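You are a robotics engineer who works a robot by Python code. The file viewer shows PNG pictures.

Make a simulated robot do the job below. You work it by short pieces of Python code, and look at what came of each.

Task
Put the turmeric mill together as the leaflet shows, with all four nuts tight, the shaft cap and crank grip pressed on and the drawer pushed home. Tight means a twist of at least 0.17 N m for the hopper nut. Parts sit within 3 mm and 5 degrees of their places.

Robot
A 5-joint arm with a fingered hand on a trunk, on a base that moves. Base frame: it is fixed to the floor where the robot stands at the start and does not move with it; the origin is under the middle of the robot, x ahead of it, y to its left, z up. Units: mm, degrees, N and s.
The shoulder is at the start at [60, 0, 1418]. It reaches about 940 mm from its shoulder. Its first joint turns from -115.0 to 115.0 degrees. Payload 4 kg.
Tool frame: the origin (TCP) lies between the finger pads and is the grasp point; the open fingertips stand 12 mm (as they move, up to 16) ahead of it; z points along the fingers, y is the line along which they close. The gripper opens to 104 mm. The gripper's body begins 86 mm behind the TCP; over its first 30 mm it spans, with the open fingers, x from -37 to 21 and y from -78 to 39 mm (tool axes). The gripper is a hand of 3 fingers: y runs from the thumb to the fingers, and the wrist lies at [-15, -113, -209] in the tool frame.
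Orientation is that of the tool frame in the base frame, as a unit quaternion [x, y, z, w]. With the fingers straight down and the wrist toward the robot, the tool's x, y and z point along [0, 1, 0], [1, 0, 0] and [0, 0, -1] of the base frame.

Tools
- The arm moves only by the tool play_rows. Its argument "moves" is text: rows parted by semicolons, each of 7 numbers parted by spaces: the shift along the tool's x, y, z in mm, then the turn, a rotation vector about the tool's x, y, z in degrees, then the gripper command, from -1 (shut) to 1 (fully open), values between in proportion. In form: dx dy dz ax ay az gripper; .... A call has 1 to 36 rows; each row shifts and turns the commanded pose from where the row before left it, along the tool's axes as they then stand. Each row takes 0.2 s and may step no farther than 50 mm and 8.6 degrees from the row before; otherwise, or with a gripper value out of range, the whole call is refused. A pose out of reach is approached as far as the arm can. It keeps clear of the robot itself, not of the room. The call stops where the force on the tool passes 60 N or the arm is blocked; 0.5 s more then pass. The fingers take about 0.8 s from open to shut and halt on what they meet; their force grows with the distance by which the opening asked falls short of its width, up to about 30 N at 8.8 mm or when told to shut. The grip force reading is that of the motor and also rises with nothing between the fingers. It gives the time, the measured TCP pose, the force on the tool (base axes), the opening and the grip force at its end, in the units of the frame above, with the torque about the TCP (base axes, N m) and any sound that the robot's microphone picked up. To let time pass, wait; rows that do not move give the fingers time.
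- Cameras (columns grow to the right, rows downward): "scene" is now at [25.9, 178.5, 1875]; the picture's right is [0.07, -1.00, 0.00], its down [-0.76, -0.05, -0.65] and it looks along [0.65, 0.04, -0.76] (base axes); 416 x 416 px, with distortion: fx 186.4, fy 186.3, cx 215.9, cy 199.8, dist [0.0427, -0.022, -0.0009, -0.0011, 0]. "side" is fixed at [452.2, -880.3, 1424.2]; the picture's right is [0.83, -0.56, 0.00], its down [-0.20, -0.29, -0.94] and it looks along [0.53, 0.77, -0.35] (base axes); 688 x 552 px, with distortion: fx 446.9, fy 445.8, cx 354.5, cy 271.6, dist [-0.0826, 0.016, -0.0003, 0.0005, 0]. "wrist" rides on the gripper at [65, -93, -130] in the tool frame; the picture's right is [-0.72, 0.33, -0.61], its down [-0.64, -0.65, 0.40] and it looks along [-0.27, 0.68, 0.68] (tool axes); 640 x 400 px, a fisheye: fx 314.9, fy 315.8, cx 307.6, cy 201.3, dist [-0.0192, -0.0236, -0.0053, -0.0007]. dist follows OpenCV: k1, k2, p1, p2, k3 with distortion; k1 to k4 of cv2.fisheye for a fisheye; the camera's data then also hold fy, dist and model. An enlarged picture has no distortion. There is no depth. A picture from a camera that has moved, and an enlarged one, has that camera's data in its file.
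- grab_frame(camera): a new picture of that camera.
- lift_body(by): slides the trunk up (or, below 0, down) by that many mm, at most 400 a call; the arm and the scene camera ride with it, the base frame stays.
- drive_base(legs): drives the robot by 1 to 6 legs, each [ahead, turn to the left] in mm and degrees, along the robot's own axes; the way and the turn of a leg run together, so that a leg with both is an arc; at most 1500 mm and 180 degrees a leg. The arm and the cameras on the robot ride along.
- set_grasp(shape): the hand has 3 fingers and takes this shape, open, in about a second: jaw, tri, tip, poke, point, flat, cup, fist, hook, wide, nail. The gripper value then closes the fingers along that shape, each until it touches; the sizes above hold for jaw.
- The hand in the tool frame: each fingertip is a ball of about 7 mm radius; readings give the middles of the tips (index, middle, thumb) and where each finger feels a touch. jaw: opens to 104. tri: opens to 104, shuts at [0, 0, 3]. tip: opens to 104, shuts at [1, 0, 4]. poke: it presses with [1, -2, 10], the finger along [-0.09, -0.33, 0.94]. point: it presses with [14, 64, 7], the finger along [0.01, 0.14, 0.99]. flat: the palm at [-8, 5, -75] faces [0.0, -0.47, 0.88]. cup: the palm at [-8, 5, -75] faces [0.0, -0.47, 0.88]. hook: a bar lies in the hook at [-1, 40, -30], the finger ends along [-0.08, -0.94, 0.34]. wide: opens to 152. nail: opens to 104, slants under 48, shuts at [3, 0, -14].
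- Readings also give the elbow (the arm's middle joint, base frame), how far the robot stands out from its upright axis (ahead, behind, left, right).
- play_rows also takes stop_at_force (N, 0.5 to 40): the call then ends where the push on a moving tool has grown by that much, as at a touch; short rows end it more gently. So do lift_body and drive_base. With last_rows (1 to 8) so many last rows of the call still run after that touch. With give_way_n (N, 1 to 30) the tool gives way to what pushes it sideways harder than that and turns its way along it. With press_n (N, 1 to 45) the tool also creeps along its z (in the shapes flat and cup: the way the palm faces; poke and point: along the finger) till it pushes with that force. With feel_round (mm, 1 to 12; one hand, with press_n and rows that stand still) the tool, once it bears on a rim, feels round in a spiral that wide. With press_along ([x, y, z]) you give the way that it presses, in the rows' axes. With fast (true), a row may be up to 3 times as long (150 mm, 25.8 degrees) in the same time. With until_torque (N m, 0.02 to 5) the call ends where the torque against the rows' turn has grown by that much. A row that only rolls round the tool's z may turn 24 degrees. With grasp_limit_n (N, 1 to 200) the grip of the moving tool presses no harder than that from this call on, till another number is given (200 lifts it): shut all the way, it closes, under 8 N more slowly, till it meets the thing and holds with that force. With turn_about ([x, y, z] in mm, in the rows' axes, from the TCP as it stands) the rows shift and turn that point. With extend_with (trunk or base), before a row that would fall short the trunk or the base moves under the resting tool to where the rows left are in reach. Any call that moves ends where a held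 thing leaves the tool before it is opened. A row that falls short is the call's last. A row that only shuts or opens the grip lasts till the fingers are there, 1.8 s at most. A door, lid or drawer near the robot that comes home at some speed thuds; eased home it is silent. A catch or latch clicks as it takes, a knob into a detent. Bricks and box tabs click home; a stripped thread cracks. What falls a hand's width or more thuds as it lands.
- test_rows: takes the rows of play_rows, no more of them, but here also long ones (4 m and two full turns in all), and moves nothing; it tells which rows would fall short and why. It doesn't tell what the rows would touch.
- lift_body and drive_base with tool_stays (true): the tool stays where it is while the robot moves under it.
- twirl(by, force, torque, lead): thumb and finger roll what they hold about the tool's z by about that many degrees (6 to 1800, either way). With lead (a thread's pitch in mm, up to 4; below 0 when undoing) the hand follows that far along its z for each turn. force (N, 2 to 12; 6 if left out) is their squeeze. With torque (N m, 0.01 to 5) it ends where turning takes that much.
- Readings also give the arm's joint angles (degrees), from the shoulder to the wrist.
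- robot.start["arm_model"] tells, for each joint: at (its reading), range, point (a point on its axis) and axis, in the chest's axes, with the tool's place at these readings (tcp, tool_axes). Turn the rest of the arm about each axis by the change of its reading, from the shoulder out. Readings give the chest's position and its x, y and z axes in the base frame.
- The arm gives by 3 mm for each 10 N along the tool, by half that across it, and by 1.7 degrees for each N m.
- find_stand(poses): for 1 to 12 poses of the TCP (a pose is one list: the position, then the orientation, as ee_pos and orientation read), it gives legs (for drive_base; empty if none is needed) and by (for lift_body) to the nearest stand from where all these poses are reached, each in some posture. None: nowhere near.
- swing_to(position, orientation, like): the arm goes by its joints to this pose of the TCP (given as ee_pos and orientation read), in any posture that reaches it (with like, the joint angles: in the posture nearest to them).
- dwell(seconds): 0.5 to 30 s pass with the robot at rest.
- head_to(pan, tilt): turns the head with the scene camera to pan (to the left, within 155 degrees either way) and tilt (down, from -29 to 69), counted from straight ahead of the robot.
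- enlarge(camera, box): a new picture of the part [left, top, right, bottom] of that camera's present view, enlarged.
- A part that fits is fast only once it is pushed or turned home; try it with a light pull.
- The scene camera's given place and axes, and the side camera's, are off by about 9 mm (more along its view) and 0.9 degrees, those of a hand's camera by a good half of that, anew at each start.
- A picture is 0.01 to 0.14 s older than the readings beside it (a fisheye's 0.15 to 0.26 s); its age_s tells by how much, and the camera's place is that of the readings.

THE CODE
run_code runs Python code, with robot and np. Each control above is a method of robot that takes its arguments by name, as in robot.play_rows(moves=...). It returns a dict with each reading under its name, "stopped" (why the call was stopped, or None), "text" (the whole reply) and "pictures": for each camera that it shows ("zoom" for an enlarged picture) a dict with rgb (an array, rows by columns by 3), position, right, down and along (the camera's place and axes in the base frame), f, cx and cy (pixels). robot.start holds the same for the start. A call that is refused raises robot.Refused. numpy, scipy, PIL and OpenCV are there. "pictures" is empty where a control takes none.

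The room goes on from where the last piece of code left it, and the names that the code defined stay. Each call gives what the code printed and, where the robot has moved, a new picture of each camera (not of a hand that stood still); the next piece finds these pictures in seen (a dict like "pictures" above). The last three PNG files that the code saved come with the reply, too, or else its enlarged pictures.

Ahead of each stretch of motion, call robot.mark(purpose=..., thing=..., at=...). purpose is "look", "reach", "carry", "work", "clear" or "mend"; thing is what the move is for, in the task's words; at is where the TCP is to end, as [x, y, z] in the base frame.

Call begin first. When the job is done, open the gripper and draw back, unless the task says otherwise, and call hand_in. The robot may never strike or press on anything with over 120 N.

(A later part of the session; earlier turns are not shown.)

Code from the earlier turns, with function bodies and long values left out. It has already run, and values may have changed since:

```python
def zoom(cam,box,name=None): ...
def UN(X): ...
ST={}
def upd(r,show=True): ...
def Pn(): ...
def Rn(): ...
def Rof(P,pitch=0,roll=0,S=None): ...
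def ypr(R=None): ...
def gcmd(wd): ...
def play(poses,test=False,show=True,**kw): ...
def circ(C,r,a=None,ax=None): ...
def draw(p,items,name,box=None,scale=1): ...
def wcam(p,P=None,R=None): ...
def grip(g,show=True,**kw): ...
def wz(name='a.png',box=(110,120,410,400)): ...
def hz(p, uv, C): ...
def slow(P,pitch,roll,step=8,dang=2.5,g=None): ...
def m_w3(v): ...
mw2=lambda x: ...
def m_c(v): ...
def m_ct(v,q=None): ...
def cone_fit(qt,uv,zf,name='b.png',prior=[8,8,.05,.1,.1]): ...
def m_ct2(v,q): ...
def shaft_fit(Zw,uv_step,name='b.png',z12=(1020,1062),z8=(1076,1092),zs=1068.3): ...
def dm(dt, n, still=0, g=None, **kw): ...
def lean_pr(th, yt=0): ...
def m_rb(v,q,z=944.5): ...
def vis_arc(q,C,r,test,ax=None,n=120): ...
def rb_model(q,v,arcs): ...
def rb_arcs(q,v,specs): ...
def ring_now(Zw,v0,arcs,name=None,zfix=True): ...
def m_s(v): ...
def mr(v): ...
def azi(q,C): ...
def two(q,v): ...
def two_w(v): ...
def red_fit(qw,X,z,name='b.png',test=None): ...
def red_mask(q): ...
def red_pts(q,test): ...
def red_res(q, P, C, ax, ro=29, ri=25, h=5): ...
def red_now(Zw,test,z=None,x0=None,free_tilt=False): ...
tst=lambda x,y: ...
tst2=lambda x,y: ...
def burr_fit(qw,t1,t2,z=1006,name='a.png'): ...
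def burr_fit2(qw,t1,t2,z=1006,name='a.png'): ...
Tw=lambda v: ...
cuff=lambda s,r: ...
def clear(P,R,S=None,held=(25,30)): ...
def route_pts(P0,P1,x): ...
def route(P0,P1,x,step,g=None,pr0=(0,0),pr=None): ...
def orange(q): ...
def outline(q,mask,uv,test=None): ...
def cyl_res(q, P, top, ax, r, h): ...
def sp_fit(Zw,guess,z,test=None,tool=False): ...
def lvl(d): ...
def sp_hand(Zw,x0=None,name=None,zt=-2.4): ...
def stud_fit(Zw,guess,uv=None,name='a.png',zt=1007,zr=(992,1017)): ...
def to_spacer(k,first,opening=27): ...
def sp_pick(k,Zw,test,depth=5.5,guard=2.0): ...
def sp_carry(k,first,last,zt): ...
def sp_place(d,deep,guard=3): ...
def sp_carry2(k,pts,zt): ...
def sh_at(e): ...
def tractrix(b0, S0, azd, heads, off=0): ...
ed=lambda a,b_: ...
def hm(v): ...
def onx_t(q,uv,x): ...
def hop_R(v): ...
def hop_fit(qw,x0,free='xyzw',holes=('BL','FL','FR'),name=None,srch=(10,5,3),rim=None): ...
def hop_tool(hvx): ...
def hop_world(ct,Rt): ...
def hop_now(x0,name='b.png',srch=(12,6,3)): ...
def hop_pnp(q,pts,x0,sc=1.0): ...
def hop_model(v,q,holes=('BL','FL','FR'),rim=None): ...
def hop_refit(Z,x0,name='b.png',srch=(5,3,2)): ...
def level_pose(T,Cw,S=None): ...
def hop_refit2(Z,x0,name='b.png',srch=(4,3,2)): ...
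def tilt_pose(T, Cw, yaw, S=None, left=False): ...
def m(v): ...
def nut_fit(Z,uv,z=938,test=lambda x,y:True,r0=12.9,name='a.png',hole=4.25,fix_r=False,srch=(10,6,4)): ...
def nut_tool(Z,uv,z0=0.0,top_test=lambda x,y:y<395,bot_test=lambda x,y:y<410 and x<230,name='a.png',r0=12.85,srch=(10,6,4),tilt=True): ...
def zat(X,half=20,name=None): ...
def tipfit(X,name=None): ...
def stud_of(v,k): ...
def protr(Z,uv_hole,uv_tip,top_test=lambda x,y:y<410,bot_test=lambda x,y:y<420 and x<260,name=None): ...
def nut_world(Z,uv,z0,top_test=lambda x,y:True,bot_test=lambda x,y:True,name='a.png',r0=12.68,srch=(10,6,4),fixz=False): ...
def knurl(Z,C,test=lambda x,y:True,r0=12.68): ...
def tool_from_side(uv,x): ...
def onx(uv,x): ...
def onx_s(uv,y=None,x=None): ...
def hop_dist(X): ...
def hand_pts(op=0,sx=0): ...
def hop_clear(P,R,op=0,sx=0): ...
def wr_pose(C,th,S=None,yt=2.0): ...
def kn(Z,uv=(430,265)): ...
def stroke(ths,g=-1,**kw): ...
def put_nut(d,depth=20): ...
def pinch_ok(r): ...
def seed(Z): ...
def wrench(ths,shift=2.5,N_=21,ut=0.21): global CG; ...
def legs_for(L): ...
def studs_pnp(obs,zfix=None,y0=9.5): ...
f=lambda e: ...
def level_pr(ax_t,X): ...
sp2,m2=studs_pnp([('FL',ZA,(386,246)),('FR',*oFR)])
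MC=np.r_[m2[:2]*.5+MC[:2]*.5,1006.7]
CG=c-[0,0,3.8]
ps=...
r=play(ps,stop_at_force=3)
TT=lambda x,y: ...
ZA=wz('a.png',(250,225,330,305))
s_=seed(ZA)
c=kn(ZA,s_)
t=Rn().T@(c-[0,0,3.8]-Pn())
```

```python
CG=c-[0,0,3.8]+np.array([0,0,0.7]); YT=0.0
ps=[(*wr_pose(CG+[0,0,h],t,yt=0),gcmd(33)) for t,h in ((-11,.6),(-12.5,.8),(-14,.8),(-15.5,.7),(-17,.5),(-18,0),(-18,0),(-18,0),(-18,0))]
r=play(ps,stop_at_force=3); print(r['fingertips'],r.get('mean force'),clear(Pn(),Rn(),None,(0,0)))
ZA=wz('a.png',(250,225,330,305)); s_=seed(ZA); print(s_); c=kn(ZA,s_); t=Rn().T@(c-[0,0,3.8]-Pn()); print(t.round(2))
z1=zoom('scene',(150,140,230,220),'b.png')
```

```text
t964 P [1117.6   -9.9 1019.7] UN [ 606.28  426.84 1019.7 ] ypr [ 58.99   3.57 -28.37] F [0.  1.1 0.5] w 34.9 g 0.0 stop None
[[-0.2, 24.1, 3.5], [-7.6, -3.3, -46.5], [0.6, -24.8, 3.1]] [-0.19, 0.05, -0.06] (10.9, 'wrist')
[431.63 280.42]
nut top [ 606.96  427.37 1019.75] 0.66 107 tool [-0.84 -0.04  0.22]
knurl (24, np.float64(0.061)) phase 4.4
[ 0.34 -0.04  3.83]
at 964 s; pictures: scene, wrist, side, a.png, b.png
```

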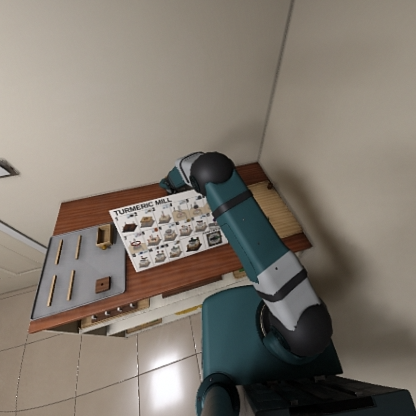

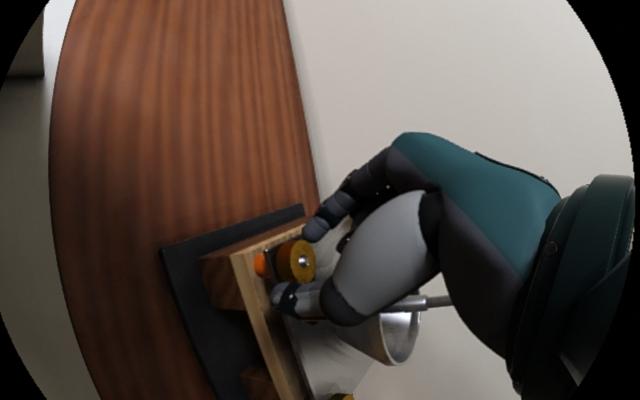

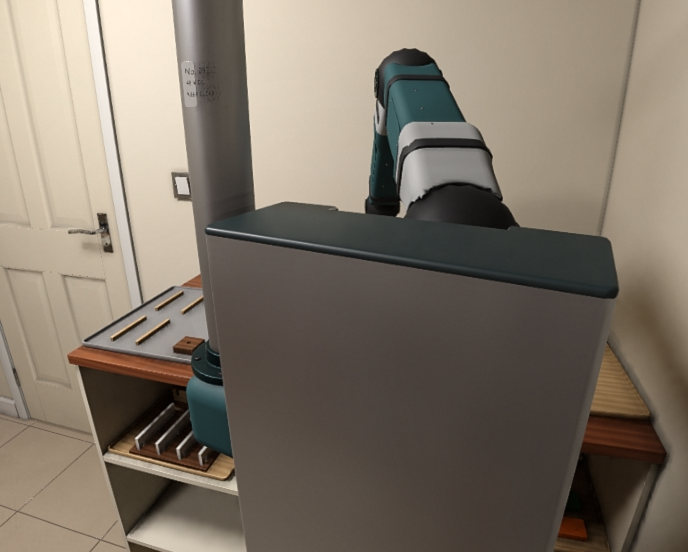

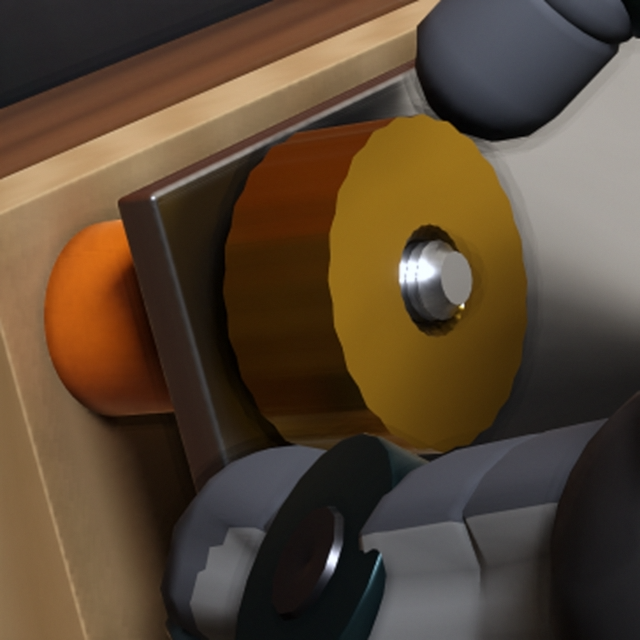

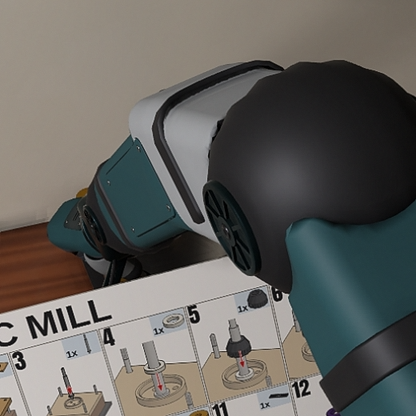

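```python
r=upd(robot.play_rows(moves='0 0 0.2 0 0 0 %.3f; 0 0 0 0 0 0 -1; 0 0 0 0 0 0 -1'%ST['g'],grasp_limit_n=7)); ST['g']=-1
print(r['fingertips'],r.get('touch'),r['torque'],r.get('mean force'))
if pinch_ok(r):
    GP=np.array([0,-0.2,3.5])
    r=wrench([-18,-15,-10.5,-6,-1.5,1.5],shift=1.5)
    ZA=wz('a.png',(250,225,330,305))
    r=grip(gcmd(31))
    ZB=wz('b.png',(250,225,330,305))
```

```text
t966 P [1118.1   -9.8 1017.3] UN [ 606.53  427.28 1017.3 ] ypr [ 58.99   3.57 -28.37] F [-0.2  0.5  0. ] w 22.2 g 6.7 stop None
[[-0.5, 16.6, 3.0], [-7.8, -3.1, -49.8], [0.0, -18.0, 3.1]] [[-0.5, 11.1, 4.2], None, [0.6, -13.0, 3.5]] [0.03, 0.0, 0.02] [-0.18, 0.61, 0.12]
t967 P [1111.7   -6.9 1019.2] UN [ 600.14  424.36 1019.2 ] ypr [57.8   0.09  2.22] F [-16.5   6.1   0.4] w 3.9 g 3.5 stop None
torque [0.06, 0.15, 0.05] tips [[3.0, -0.1, 1.9], [-9.7, -4.4, -47.6], [-0.1, -10.4, 3.0]] touch [[-1.5, 1.2, 8.7], None, None] None lean 1.3
t970 P [1109.5   -6.1 1019.2] UN [ 598.09  423.23 1019.2 ] ypr [58.24  0.04  2.59] F [0.1 0.3 0.7] w 31.4 g 0.0 stop None
tips [[0.1, 23.2, 3.7], [-8.8, -3.7, -47.7], [-0.4, -23.7, 3.0]] touch None
at 970 s; pictures: scene, wrist, side, a.png, b.png
```

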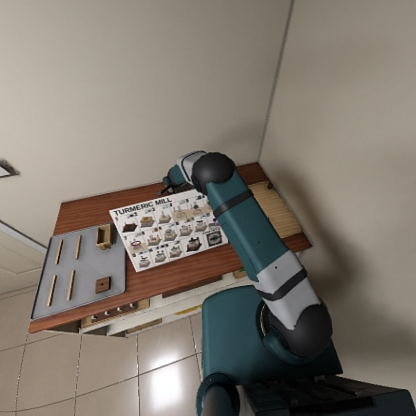

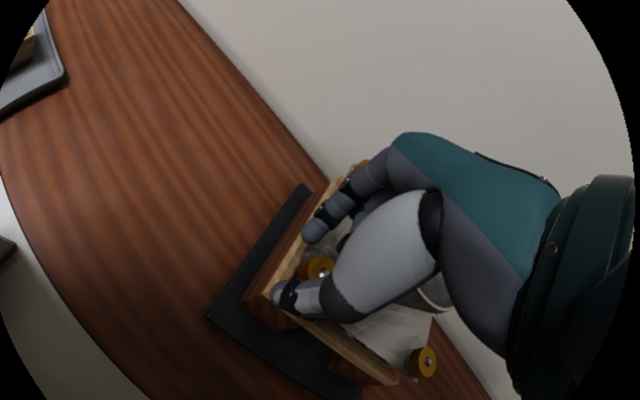

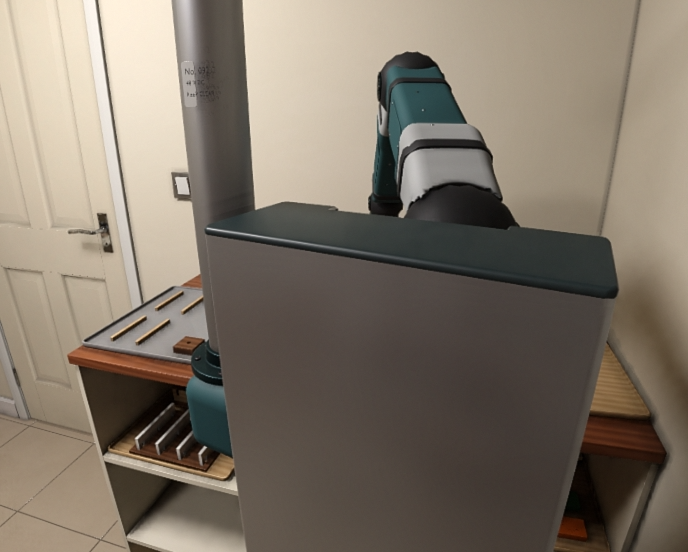

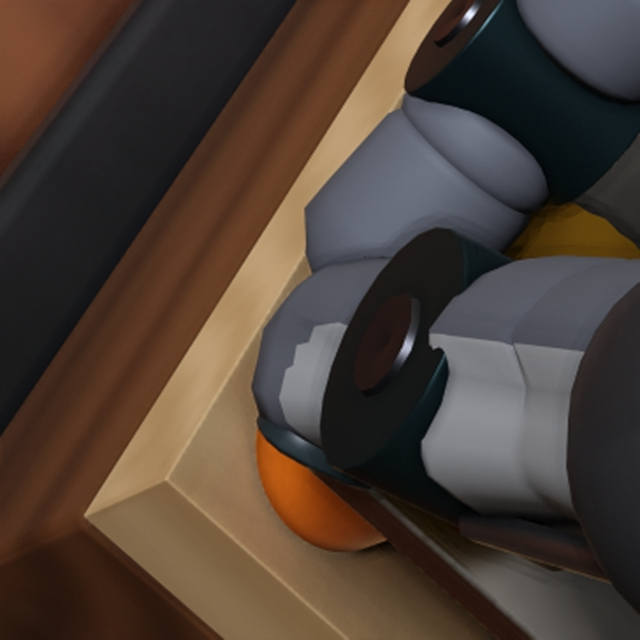

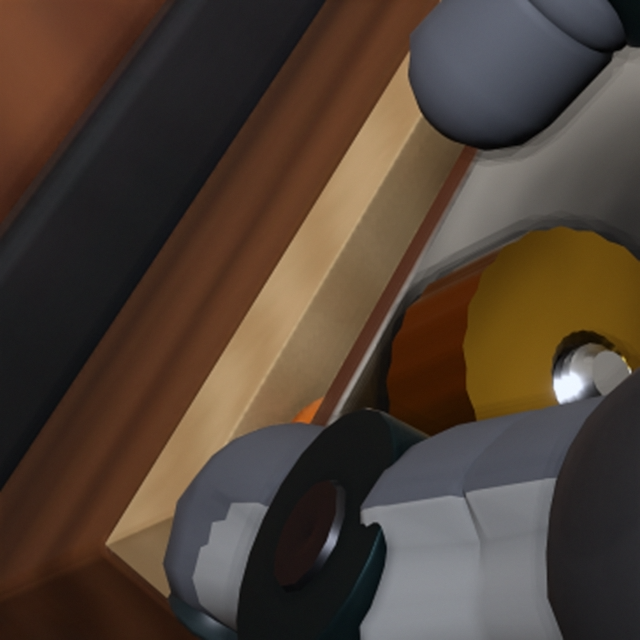

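```python
r=upd(robot.dwell(seconds=0.5))
ZA=wz('a.png',(275,235,355,315)); W0=robot.grab_frame(camera='wrist')['pictures']['wrist']
ZF=wz('b.png',(400,342,440,382))
```

```text
t970 P [1109.6   -6.1 1019.1] UN [ 598.16  423.3  1019.1 ] ypr [58.24  0.04  2.59] F [0.7 0.1 0.1] w 31.4 g 0.1 stop None
at 970 s; pictures: scene, wrist, side, a.png, b.png
```

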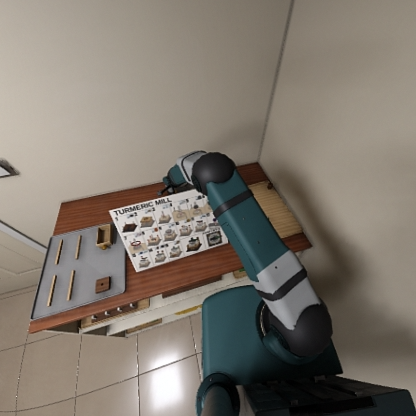

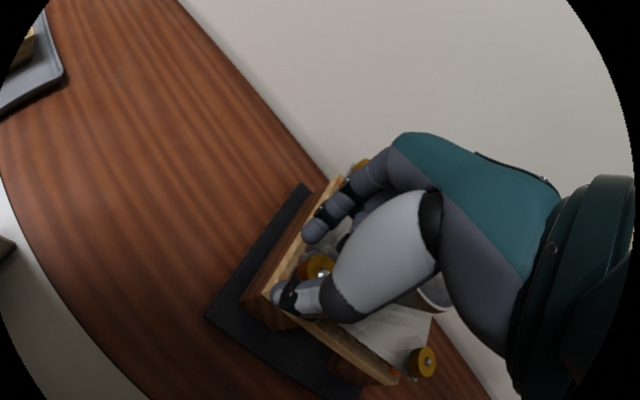

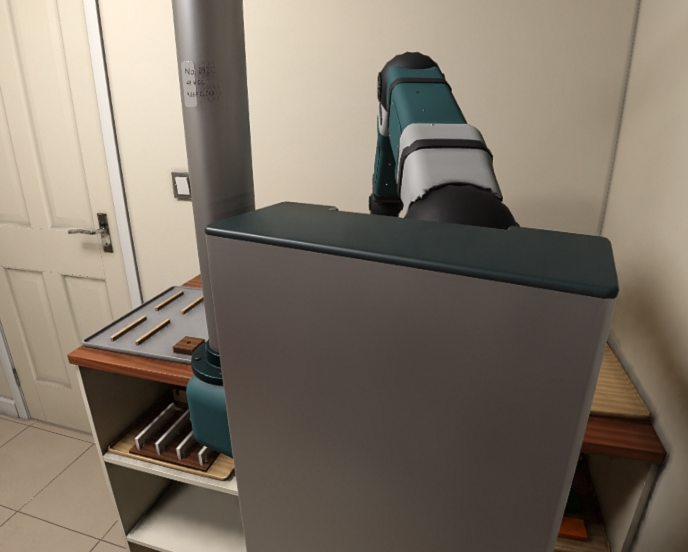

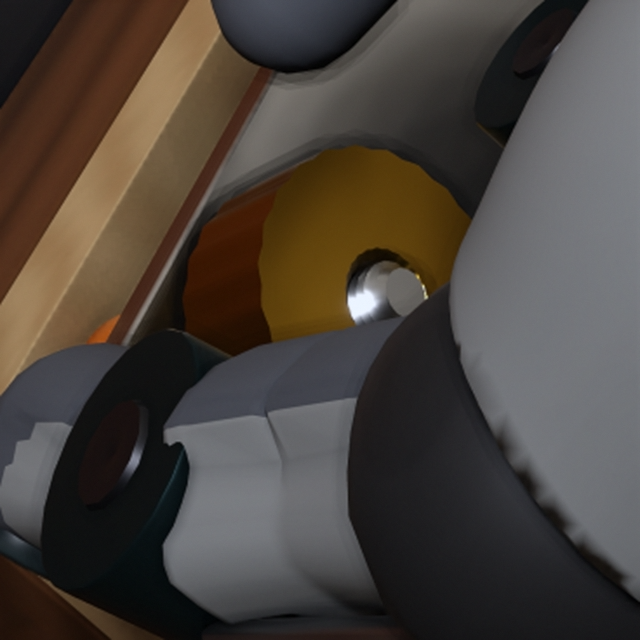

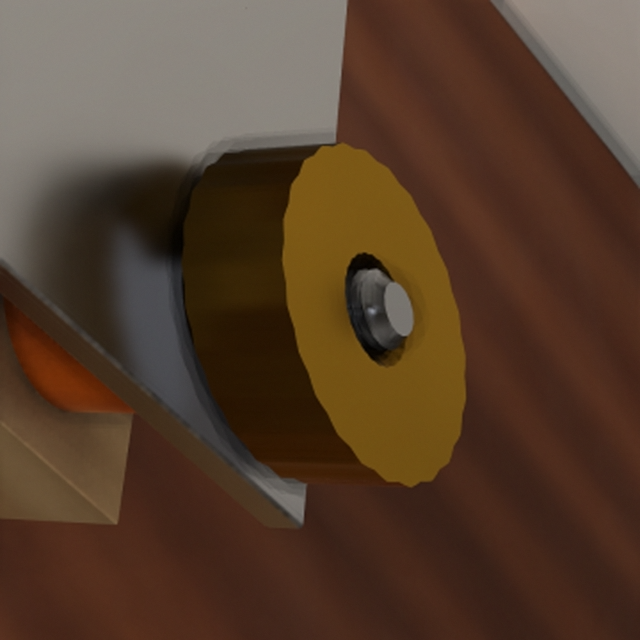

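```python
sp2,m2=studs_pnp([('FL',ZA,(406,291)),('FR',ZF,(399,309))]); print(UN(sp2['FL']),(Rn().T@(sp2['FL']-Pn())).round(1))
TT=lambda x,y:y<325 and x<455 and not(x>330 and y>300)
c=nut_world(ZA,(391,298),1019.5,top_test=TT,bot_test=lambda x,y:y<320 and x<230,name='b.png'); k=knurl(ZA,c,TT); print(k[:2],'phase %.1f'%(np.degrees(np.angle(k[3][24]))/24))
MC=np.r_[m2[:2],1006.7]; MY=m2[3]
print(hop_clear(Pn(),Rn(),3))
# where the middle finger's knuckle is against the rim, seen now
Zf=wz('a.png',(280,150,460,330)); q=wcam(Zf)
draw(q,[circ(np.r_[MC[:2],1053],46)]+[Pn()+v[:,:3]@Rn().T for v in hand_pts(3).values()],'a.png',scale=1.3)
```

```text
mill [ 659.84  493.7  1024.1 ] 9.81 [-0.   -0.    0.    0.    0.02]
[ 612.56  426.67 1024.1 ] [-14.6  -0.5  -5.4]
nut top [ 613.41  428.14 1019.99] 0.87 65 tool [-15.95   0.69  -1.33]
(24, np.float64(0.051)) phase 7.1
(14.4, 'middle')
at 970 s; pictures: b.png, a.png
```

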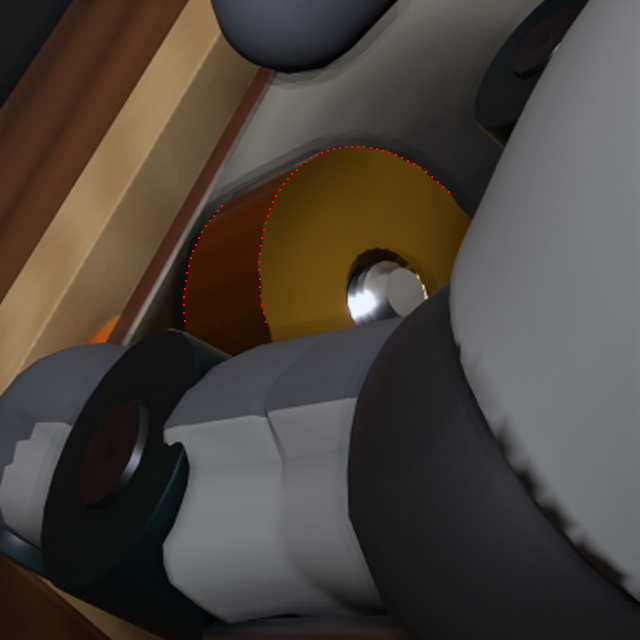

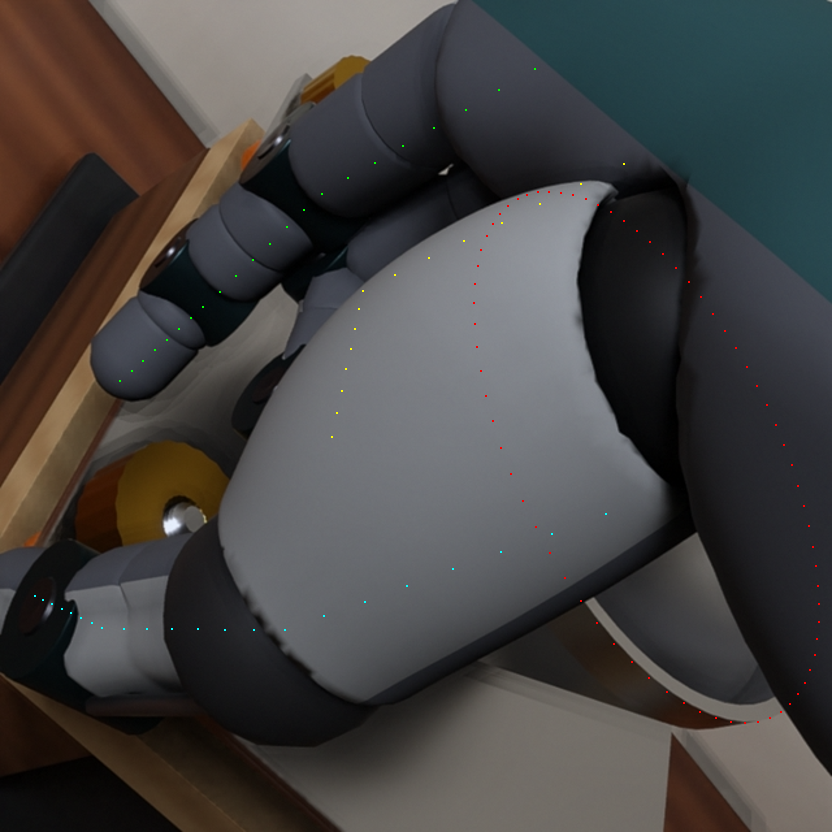

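```python
robot.mark(purpose='mend',thing='brass nut',at=[float(a) for a in c])
CG=np.r_[(c[:2]+sp2['FL'][:2])/2,1020.2-3.8+0.3]; MC=MC+np.r_[CG[:2]-sp2['FL'][:2],0]; YT=-2.0; GP=np.array([0,-0.2,3.4])
print([(t,hop_clear(*wr_pose(CG,t,yt=YT),0)[0],clear(*wr_pose(CG,t,yt=YT),None,(0,0))) for t in (-24,-22,-20,-5,-3,0)])
ex=Rof(CG,0,0)[:,0]
ps=[(*wr_pose(CG+ex*s+[0,0,h],t,yt=y_),gcmd(35)) for t,y_,s,h in ((0.5,0,14.5,1),(-2,-.3,13,2),(-5,-.7,10.5,2),(-8,-1,8,2),(-11,-1.4,5.5,2),(-14,-1.8,3,2),(-17,-2,1.5,1.6),(-19.5,-2,.5,1.2),(-21.2,-2,0,.6),(-22,-2,0,0),(-22,-2,0,0),(-22,-2,0,0),(-22,-2,0,0))]
if min(clear(p[0],p[1],None,(0,0))[0] for p in ps)>8:
    r=play(ps,stop_at_force=3); print(r['fingertips'],r.get('mean force'),clear(Pn(),Rn(),None,(0,0)))
    TT=lambda x,y:y<410 and not(400<x<530 and y<160)
    ZA=wz('a.png',(250,225,330,305)); s_=seed(ZA); print(s_); c=kn(ZA,s_); t=Rn().T@(c-[0,0,3.8]-Pn()); print(t.round(2))
```

```text
[(-24, 32.2, (5.1, 'wrist')), (-22, 30.1, (9.6, 'wrist')), (-20, 27.9, (13.8, 'wrist')), (-5, 8.1, (28.8, 'cam')), (-3, 5.5, (30.3, 'cam')), (0, 1.7, (33.3, 'cam'))]
t973 P [1128.6  -18.6 1019.4] UN [ 620.06  429.42 1019.4 ] ypr [ 58.52   3.42 -35.25] F [ 1.6  0.7 -0.2] w 34.8 g 0.1 stop None
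[[-0.5, 24.0, 4.3], [-8.8, -3.7, -47.7], [-0.2, -25.0, 2.7]] [0.18, -0.02, -0.3] (11.1, 'wrist')
[413.63 202.42]
nut top [ 613.14  427.68 1019.69] 0.73 142 tool [ 5.53  3.64 -2.69]
knurl (24, np.float64(0.043)) phase 7.0
[6.95 3.78 0.83]
at 973 s; pictures: scene, wrist, side, a.png
```

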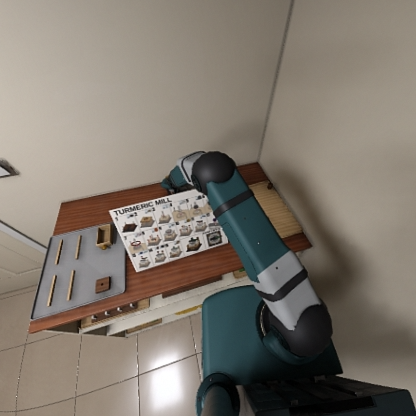

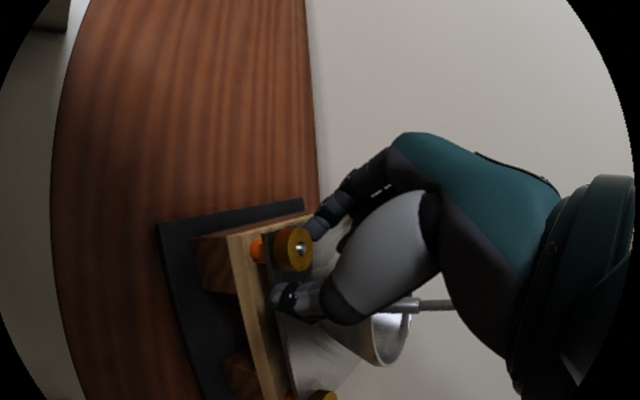

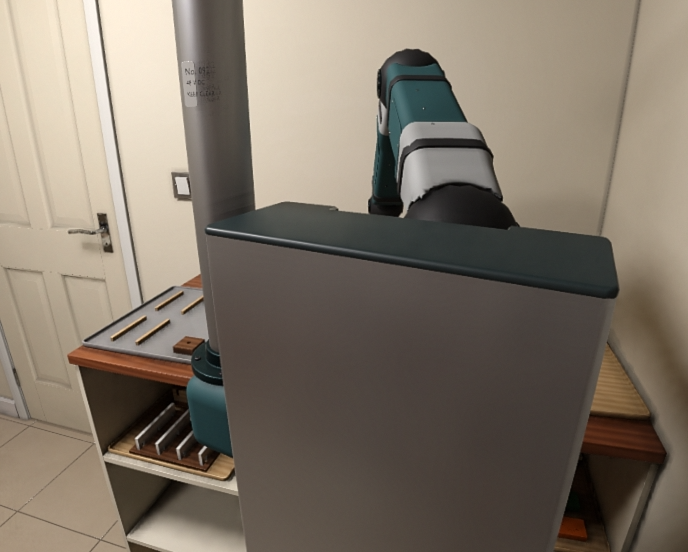

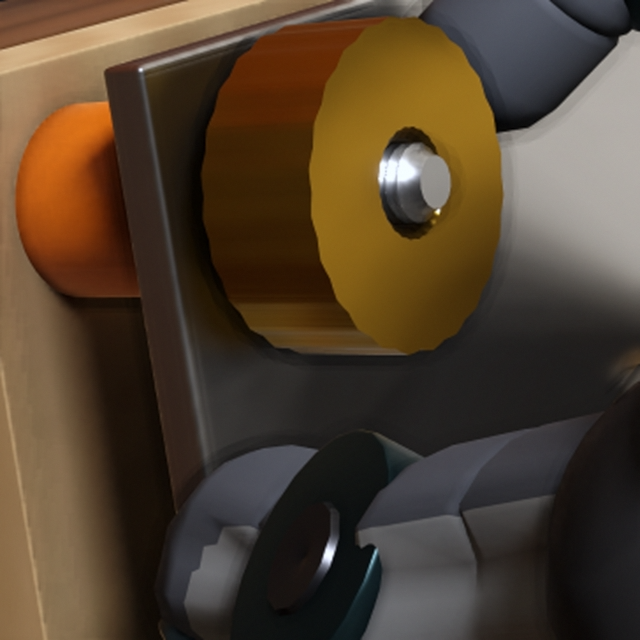

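```python
CG=c-[0,0,3.6]; P,R=wr_pose(CG,-22,yt=YT); print(UN(P),clear(P,R,None,(0,0)))
ps=slow(P,*ypr(R)[1:],step=3,g=gcmd(33)); ps+=[ps[-1]]*3
r=play(ps,stop_at_force=3); print(r['fingertips'],r.get('mean force'),clear(Pn(),Rn(),None,(0,0)))
ZA=wz('a.png',(250,225,330,305)); s_=seed(ZA); print(s_); c=kn(ZA,s_); t=Rn().T@(c-[0,0,3.8]-Pn()); print(t.round(2))
```

```text
[ 612.02  426.98 1019.24] (9.4, 'wrist')
t975 P [1123.1  -13.3 1020. ] UN [ 612.45  428.76 1020.  ] ypr [ 59.12   3.34 -35.5 ] F [ 0.1  0.5 -0.4] w 33.7 g 0.0 stop None
[[0.1, 24.2, 3.5], [-8.8, -3.7, -47.7], [0.0, -24.2, 3.2]] [-0.45, 0.16, -0.41] (11.6, 'wrist')
[434.63 277.42]
nut top [ 613.    429.43 1020.34] 0.65 109 tool [-0.93  0.06  0.01]
knurl (24, np.float64(0.058)) phase 6.9
[0.5  0.21 3.53]
at 975 s; pictures: scene, wrist, side, a.png
```

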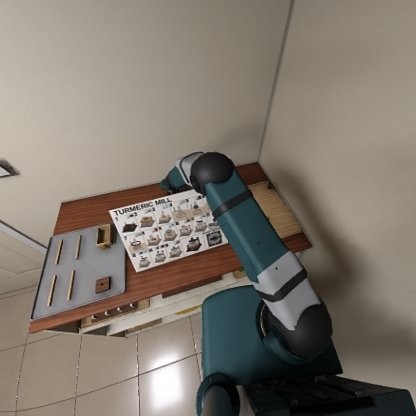

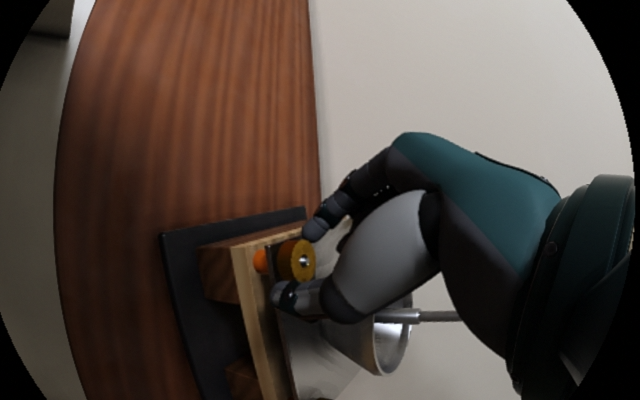

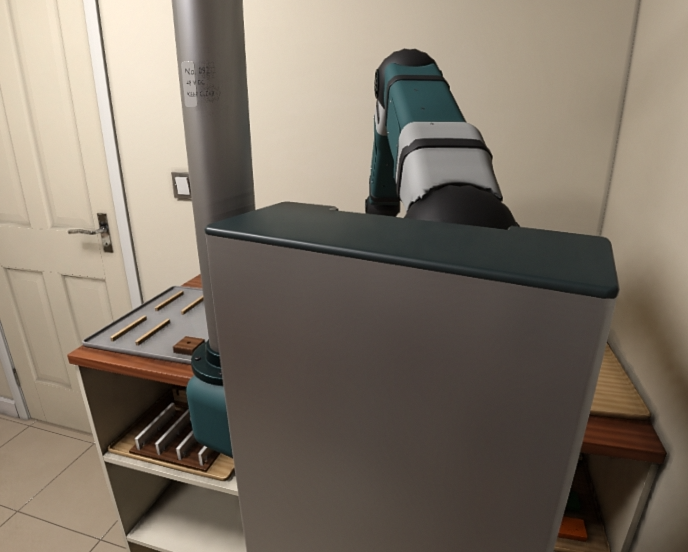

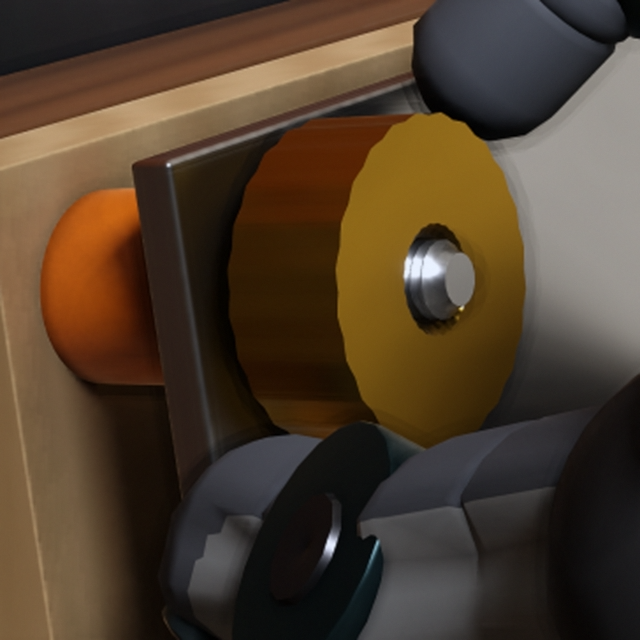

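```python
def wrench(ths,shift=0,N_=21,ut=0.21,**kw):
    global CG
    CG=Pn()+Rn()@GP; R0=Rof(CG,0,0); ex=R0[:,0]
    ps=[(*wr_pose(CG+ex*shift*(t-ths[0])/21,t,yt=YT),-1) for t in ths]
    r=play(ps,until_torque=ut,grasp_limit_n=N_,**kw)
    print('torque',r['torque'],'tips',r['fingertips'],'touch',r.get('touch'),r.get('heard'),'lean %.1f'%np.degrees(np.arcsin(Rn()[2,0]))); return r
robot.mark(purpose='work',thing='brass nut',at=[float(a) for a in Pn()])
r=upd(robot.play_rows(moves='0 0 0 0 0 0 -1; 0 0 0 0 0 0 -1',grasp_limit_n=7)); ST['g']=-1
print(r['fingertips'],r.get('touch'),r['torque'],r.get('mean force'))
if pinch_ok(r):
    GP=np.array([0.3,-0.2,3.5])
    r=wrench([-22,-19,-14.5,-10,-5.5,-3],shift=-0.5,N_=19,stop_at_force=11)
    ZA=wz('a.png',(250,225,330,305))
    r=grip(gcmd(32))
    ZB=wz('b.png',(250,225,330,305))
```

```text
t977 P [1122.3  -14.5 1019.6] UN [ 612.83  427.36 1019.6 ] ypr [ 59.12   3.34 -35.5 ] F [ 1.  -1.4  0.5] w 20.5 g 7.0 stop None
[[-0.1, 17.4, 3.7], [-7.8, -3.2, -54.1], [-0.4, -16.8, 2.9]] [[0.1, 12.3, 4.6], None, [0.3, -12.1, 2.8]] [-0.02, 0.02, -0.02] [0.23, -0.51, 0.04]
t979 P [1122.2  -14.1 1018.6] UN [ 612.47  427.55 1018.6 ] ypr [57.36 -1.61 -5.86] F [-1.2 -0.2  1.1] w 17.9 g 18.9 stop None
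torque [0.05, 0.0, 0.19] tips [[2.0, 15.1, 4.5], [-7.8, -2.3, -59.2], [-2.5, -15.9, 3.6]] touch [[0.8, 12.5, 3.5], None, [-1.2, -12.7, 2.6]] None lean -3.4
t981 P [1125.2  -14.6 1019.6] UN [ 614.81  429.48 1019.6 ] ypr [57.46 -1.54 -5.61] F [ 0.8 -0.7  0. ] w 32.8 g 0.0 stop None
tips [[1.7, 23.3, 3.7], [-8.1, -4.1, -47.7], [-1.2, -23.5, 3.1]] touch None
at 981 s; pictures: scene, wrist, side, a.png, b.png
```

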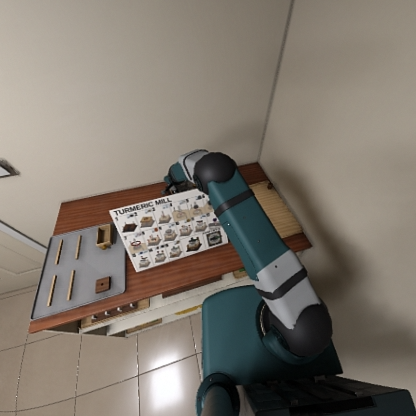

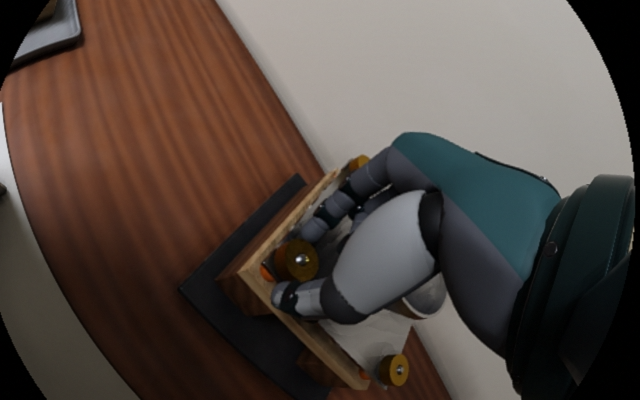

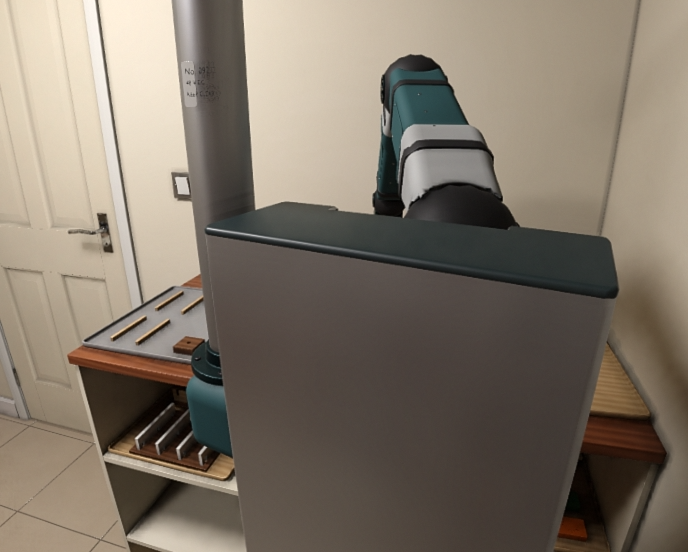

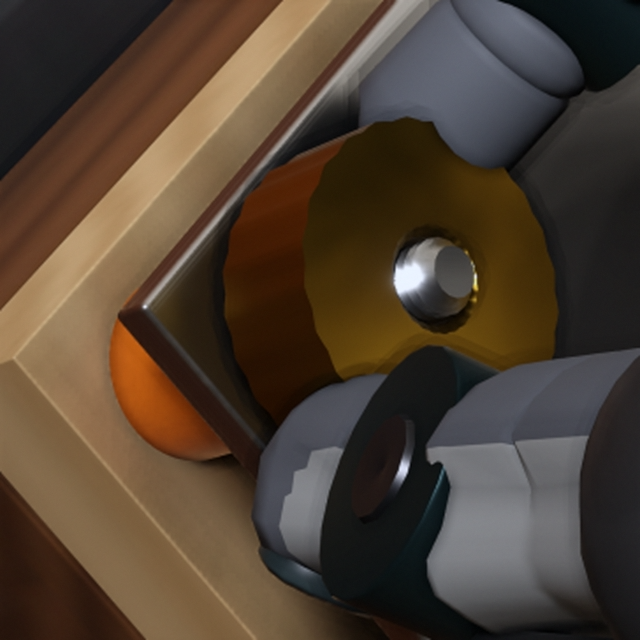

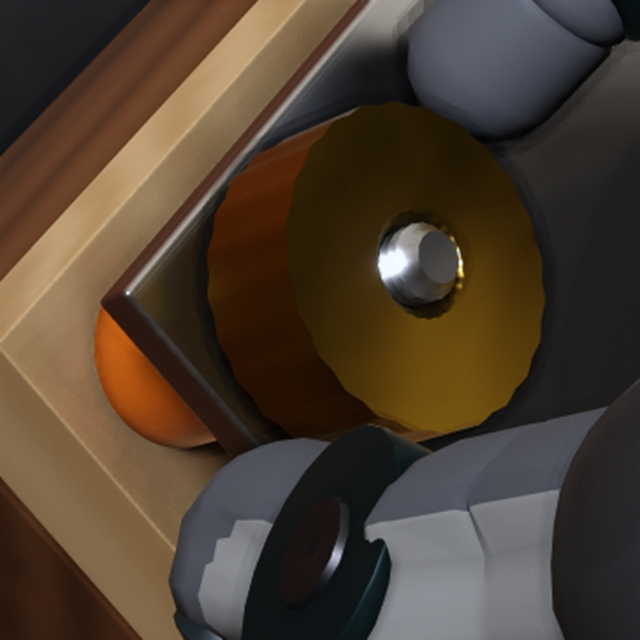

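```python
TT=lambda x,y:y<415 and not(400<x<530 and y<155)
c=kn(ZB,(422,264)); CG=c-[0,0,3.6]; GP=np.array([0,-0.2,3.4])
ps=[(*wr_pose(CG+[0,0,h],t,yt=YT),gcmd(33)) for t,h in ((-4.5,1),(-7.5,1.6),(-11,1.8),(-14.5,1.8),(-17.5,1.6),(-20,1.2),(-21.5,.6),(-22,0),(-22,0),(-22,0),(-22,0))]
if min(clear(p[0],p[1],None,(0,0))[0] for p in ps)>8:
    r=play(ps,stop_at_force=3); print(r['fingertips'],r.get('mean force'),clear(Pn(),Rn(),None,(0,0)))
    TT=lambda x,y:y<410 and not(400<x<530 and y<160)
    ZA=wz('a.png',(250,225,330,305)); s_=seed(ZA); print(s_); c=kn(ZA,s_); t=Rn().T@(c-[0,0,3.8]-Pn()); print(t.round(2))
```

```text
nut top [ 613.87  429.31 1019.71] 0.9 120 tool [ 0.93  0.17 -0.17]
knurl (24, np.float64(0.06)) phase -0.0
t984 P [1121.5  -12.7 1018.7] UN [ 610.95  427.94 1018.7 ] ypr [ 59.24   2.88 -34.67] F [0.3 0.9 1. ] w 33.4 g 0.0 stop None
[[-0.3, 24.4, 4.3], [-8.1, -4.1, -47.7], [-0.7, -25.0, 2.7]] [0.29, -0.14, -0.04] (12.3, 'wrist')
[443.63 280.42]
nut top [ 611.79  429.12 1019.29] 0.73 107 tool [-1.55  0.21 -0.04]
knurl (24, np.float64(0.059)) phase -0.3
[-0.17  0.36  3.5 ]
at 984 s; pictures: scene, wrist, side, a.png
```

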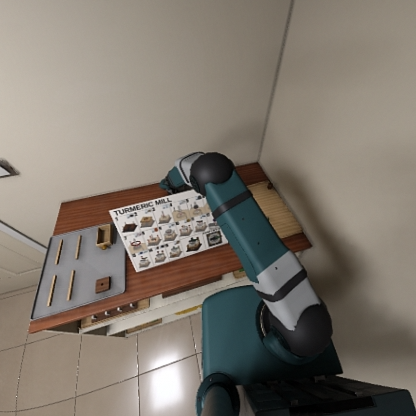

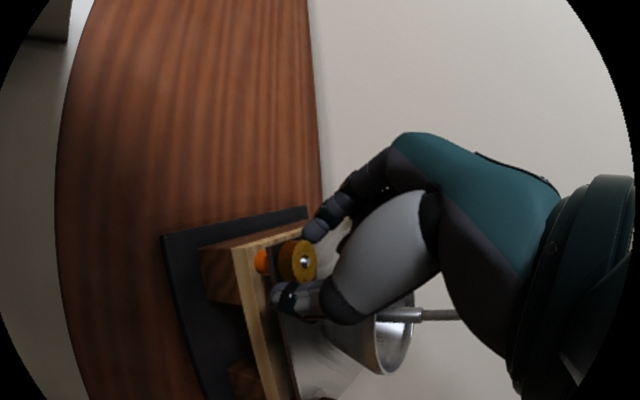

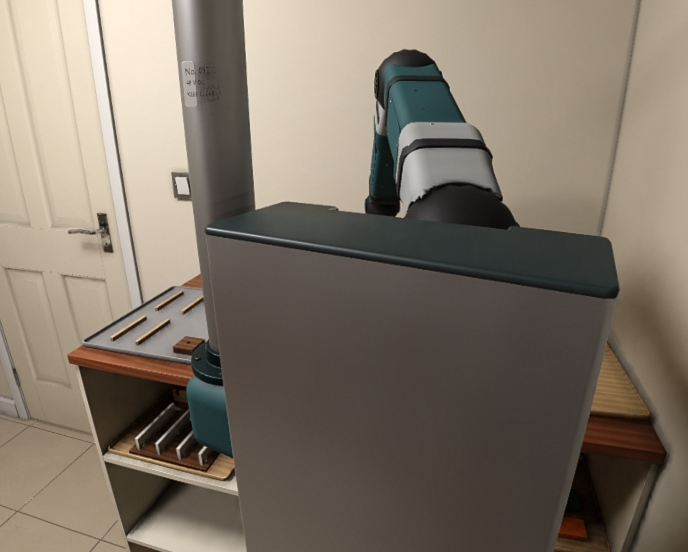

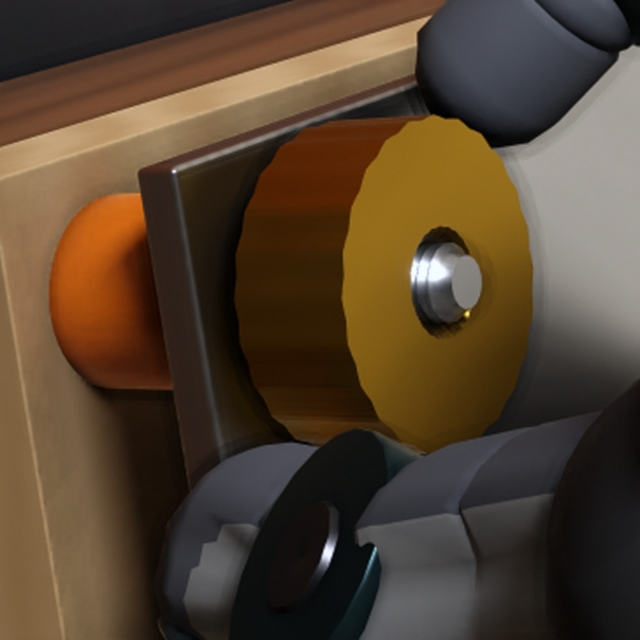

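```python
r=upd(robot.play_rows(moves='-0.3 0 0 0 0 0 -1; 0 0 0 0 0 0 -1; 0 0 0 0 0 0 -1',grasp_limit_n=7)); ST['g']=-1
print(r['fingertips'],r.get('touch'),r['torque'],r.get('mean force'))
if pinch_ok(r):
    GP=np.array([0.1,-0.2,3.5])
    r=wrench([-22,-19,-14.5,-10,-5.5,-2.5],shift=-0.5,N_=19,stop_at_force=11)
    r=grip(gcmd(32))
    ZB=wz('b.png',(250,225,330,305)); TT=lambda x,y:y<415 and not(400<x<530 and y<155)
    s_=seed(ZB); c=kn(ZB,s_)
```

```text
t986 P [1121.3  -14.8 1018.6] UN [ 612.4   426.41 1018.6 ] ypr [ 59.26   3.32 -34.89] F [ 2.1 -1.7  0.1] w 21.4 g 6.7 stop None
[[0.2, 15.9, 3.2], [-8.9, -4.6, -54.2], [-0.1, -18.2, 2.8]] [[-0.4, 11.0, 3.1], None, [-0.8, -13.2, 2.1]] [0.01, -0.01, 0.03] [0.74, -1.3, 0.23]
t988 P [1123.2  -13.1 1020.4] UN [ 612.37  428.96 1020.4 ] ypr [57.24 -2.06 -4.69] F [ 0.6 -0.7 -0.7] w 19.9 g 19.0 stop None
torque [0.05, 0.0, 0.16] tips [[2.1, 13.6, 2.6], [-8.6, -2.0, -58.3], [-3.0, -17.6, 3.2]] touch [[2.1, 11.6, 3.0], None, [-1.9, -12.7, 1.9]] None lean -2.7
t990 P [1123.8  -15.  1020.2] UN [ 614.19  428.17 1020.2 ] ypr [57.38 -2.23 -4.37] F [-0.5  0.7  0.5] w 34.4 g 0.0 stop None
tips [[-0.1, 22.9, 4.0], [-8.9, -4.3, -47.0], [-0.3, -23.8, 2.7]] touch None
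nut top [ 613.4   427.68 1019.28] 0.73 112 tool [ 0.96 -0.15  0.88]
knurl (24, np.float64(0.058)) phase -1.3
at 990 s; pictures: scene, wrist, side, b.png
```

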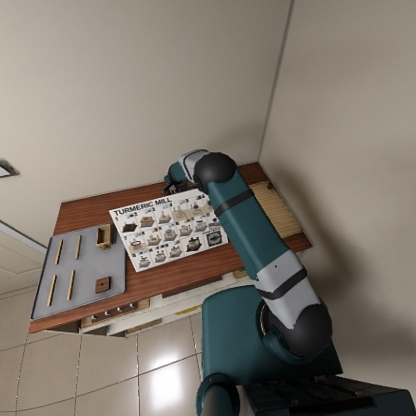

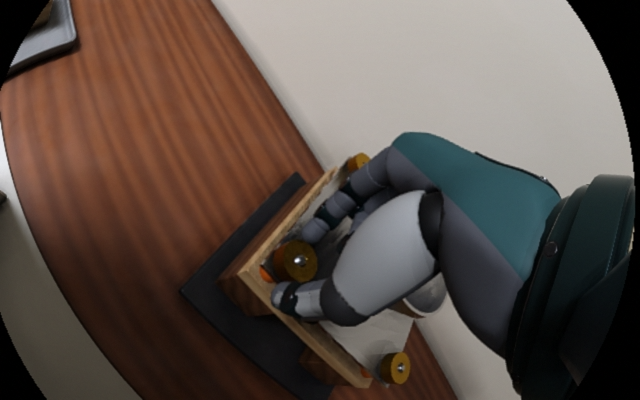

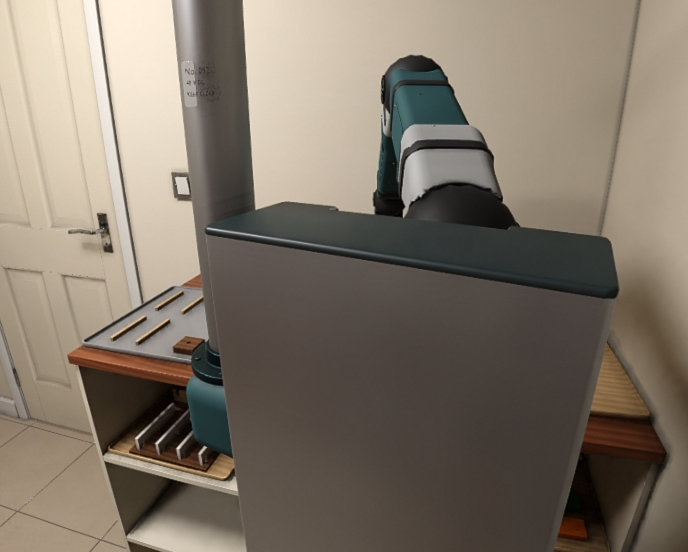

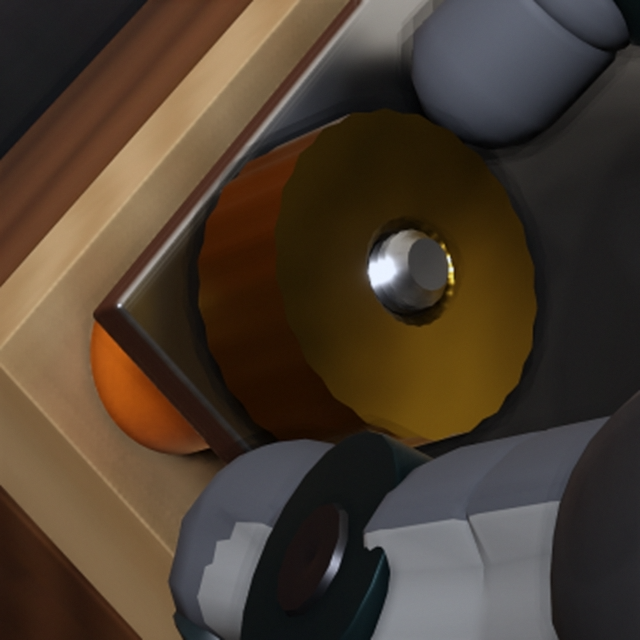

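```python
CG=c-[0,0,3.6]; GP=np.array([0,-0.2,3.4])
ps=[(*wr_pose(CG+[0,0,h],t,yt=YT),gcmd(33)) for t,h in ((-4.5,1),(-7.5,1.6),(-11,1.8),(-14.5,1.8),(-17.5,1.6),(-20,1.2),(-22,.6),(-22.5,0),(-22.5,0),(-22.5,0),(-22.5,0))]
print(min(clear(p[0],p[1],None,(0,0))[0] for p in ps))
r=play(ps,stop_at_force=3); print(r['fingertips'],r.get('mean force'),clear(Pn(),Rn(),None,(0,0)))
TT=lambda x,y:y<410 and not(400<x<530 and y<160)
ZA=wz('a.png',(250,225,330,305)); s_=seed(ZA); print(s_); c=kn(ZA,s_); t=Rn().T@(c-[0,0,3.8]-Pn()); print(t.round(2))
```

```text
8.0
t992 P [1122.   -12.5 1018.7] UN [ 611.13  428.45 1018.7 ] ypr [ 59.12   3.7  -36.01] F [ 0.2  0.3 -0.5] w 35.3 g 0.1 stop None
[[-0.6, 25.0, 3.7], [-8.9, -4.3, -47.0], [-0.3, -23.8, 2.7]] [-0.01, -0.11, -0.03] (9.0, 'wrist')
[443.63 292.42]
nut top [ 612.81  429.07 1019.67] 0.56 104 tool [-1.85 -0.81 -0.25]
knurl (24, np.float64(0.06)) phase -1.7
[-0.39 -0.68  3.25]
at 992 s; pictures: scene, wrist, side, a.png
```

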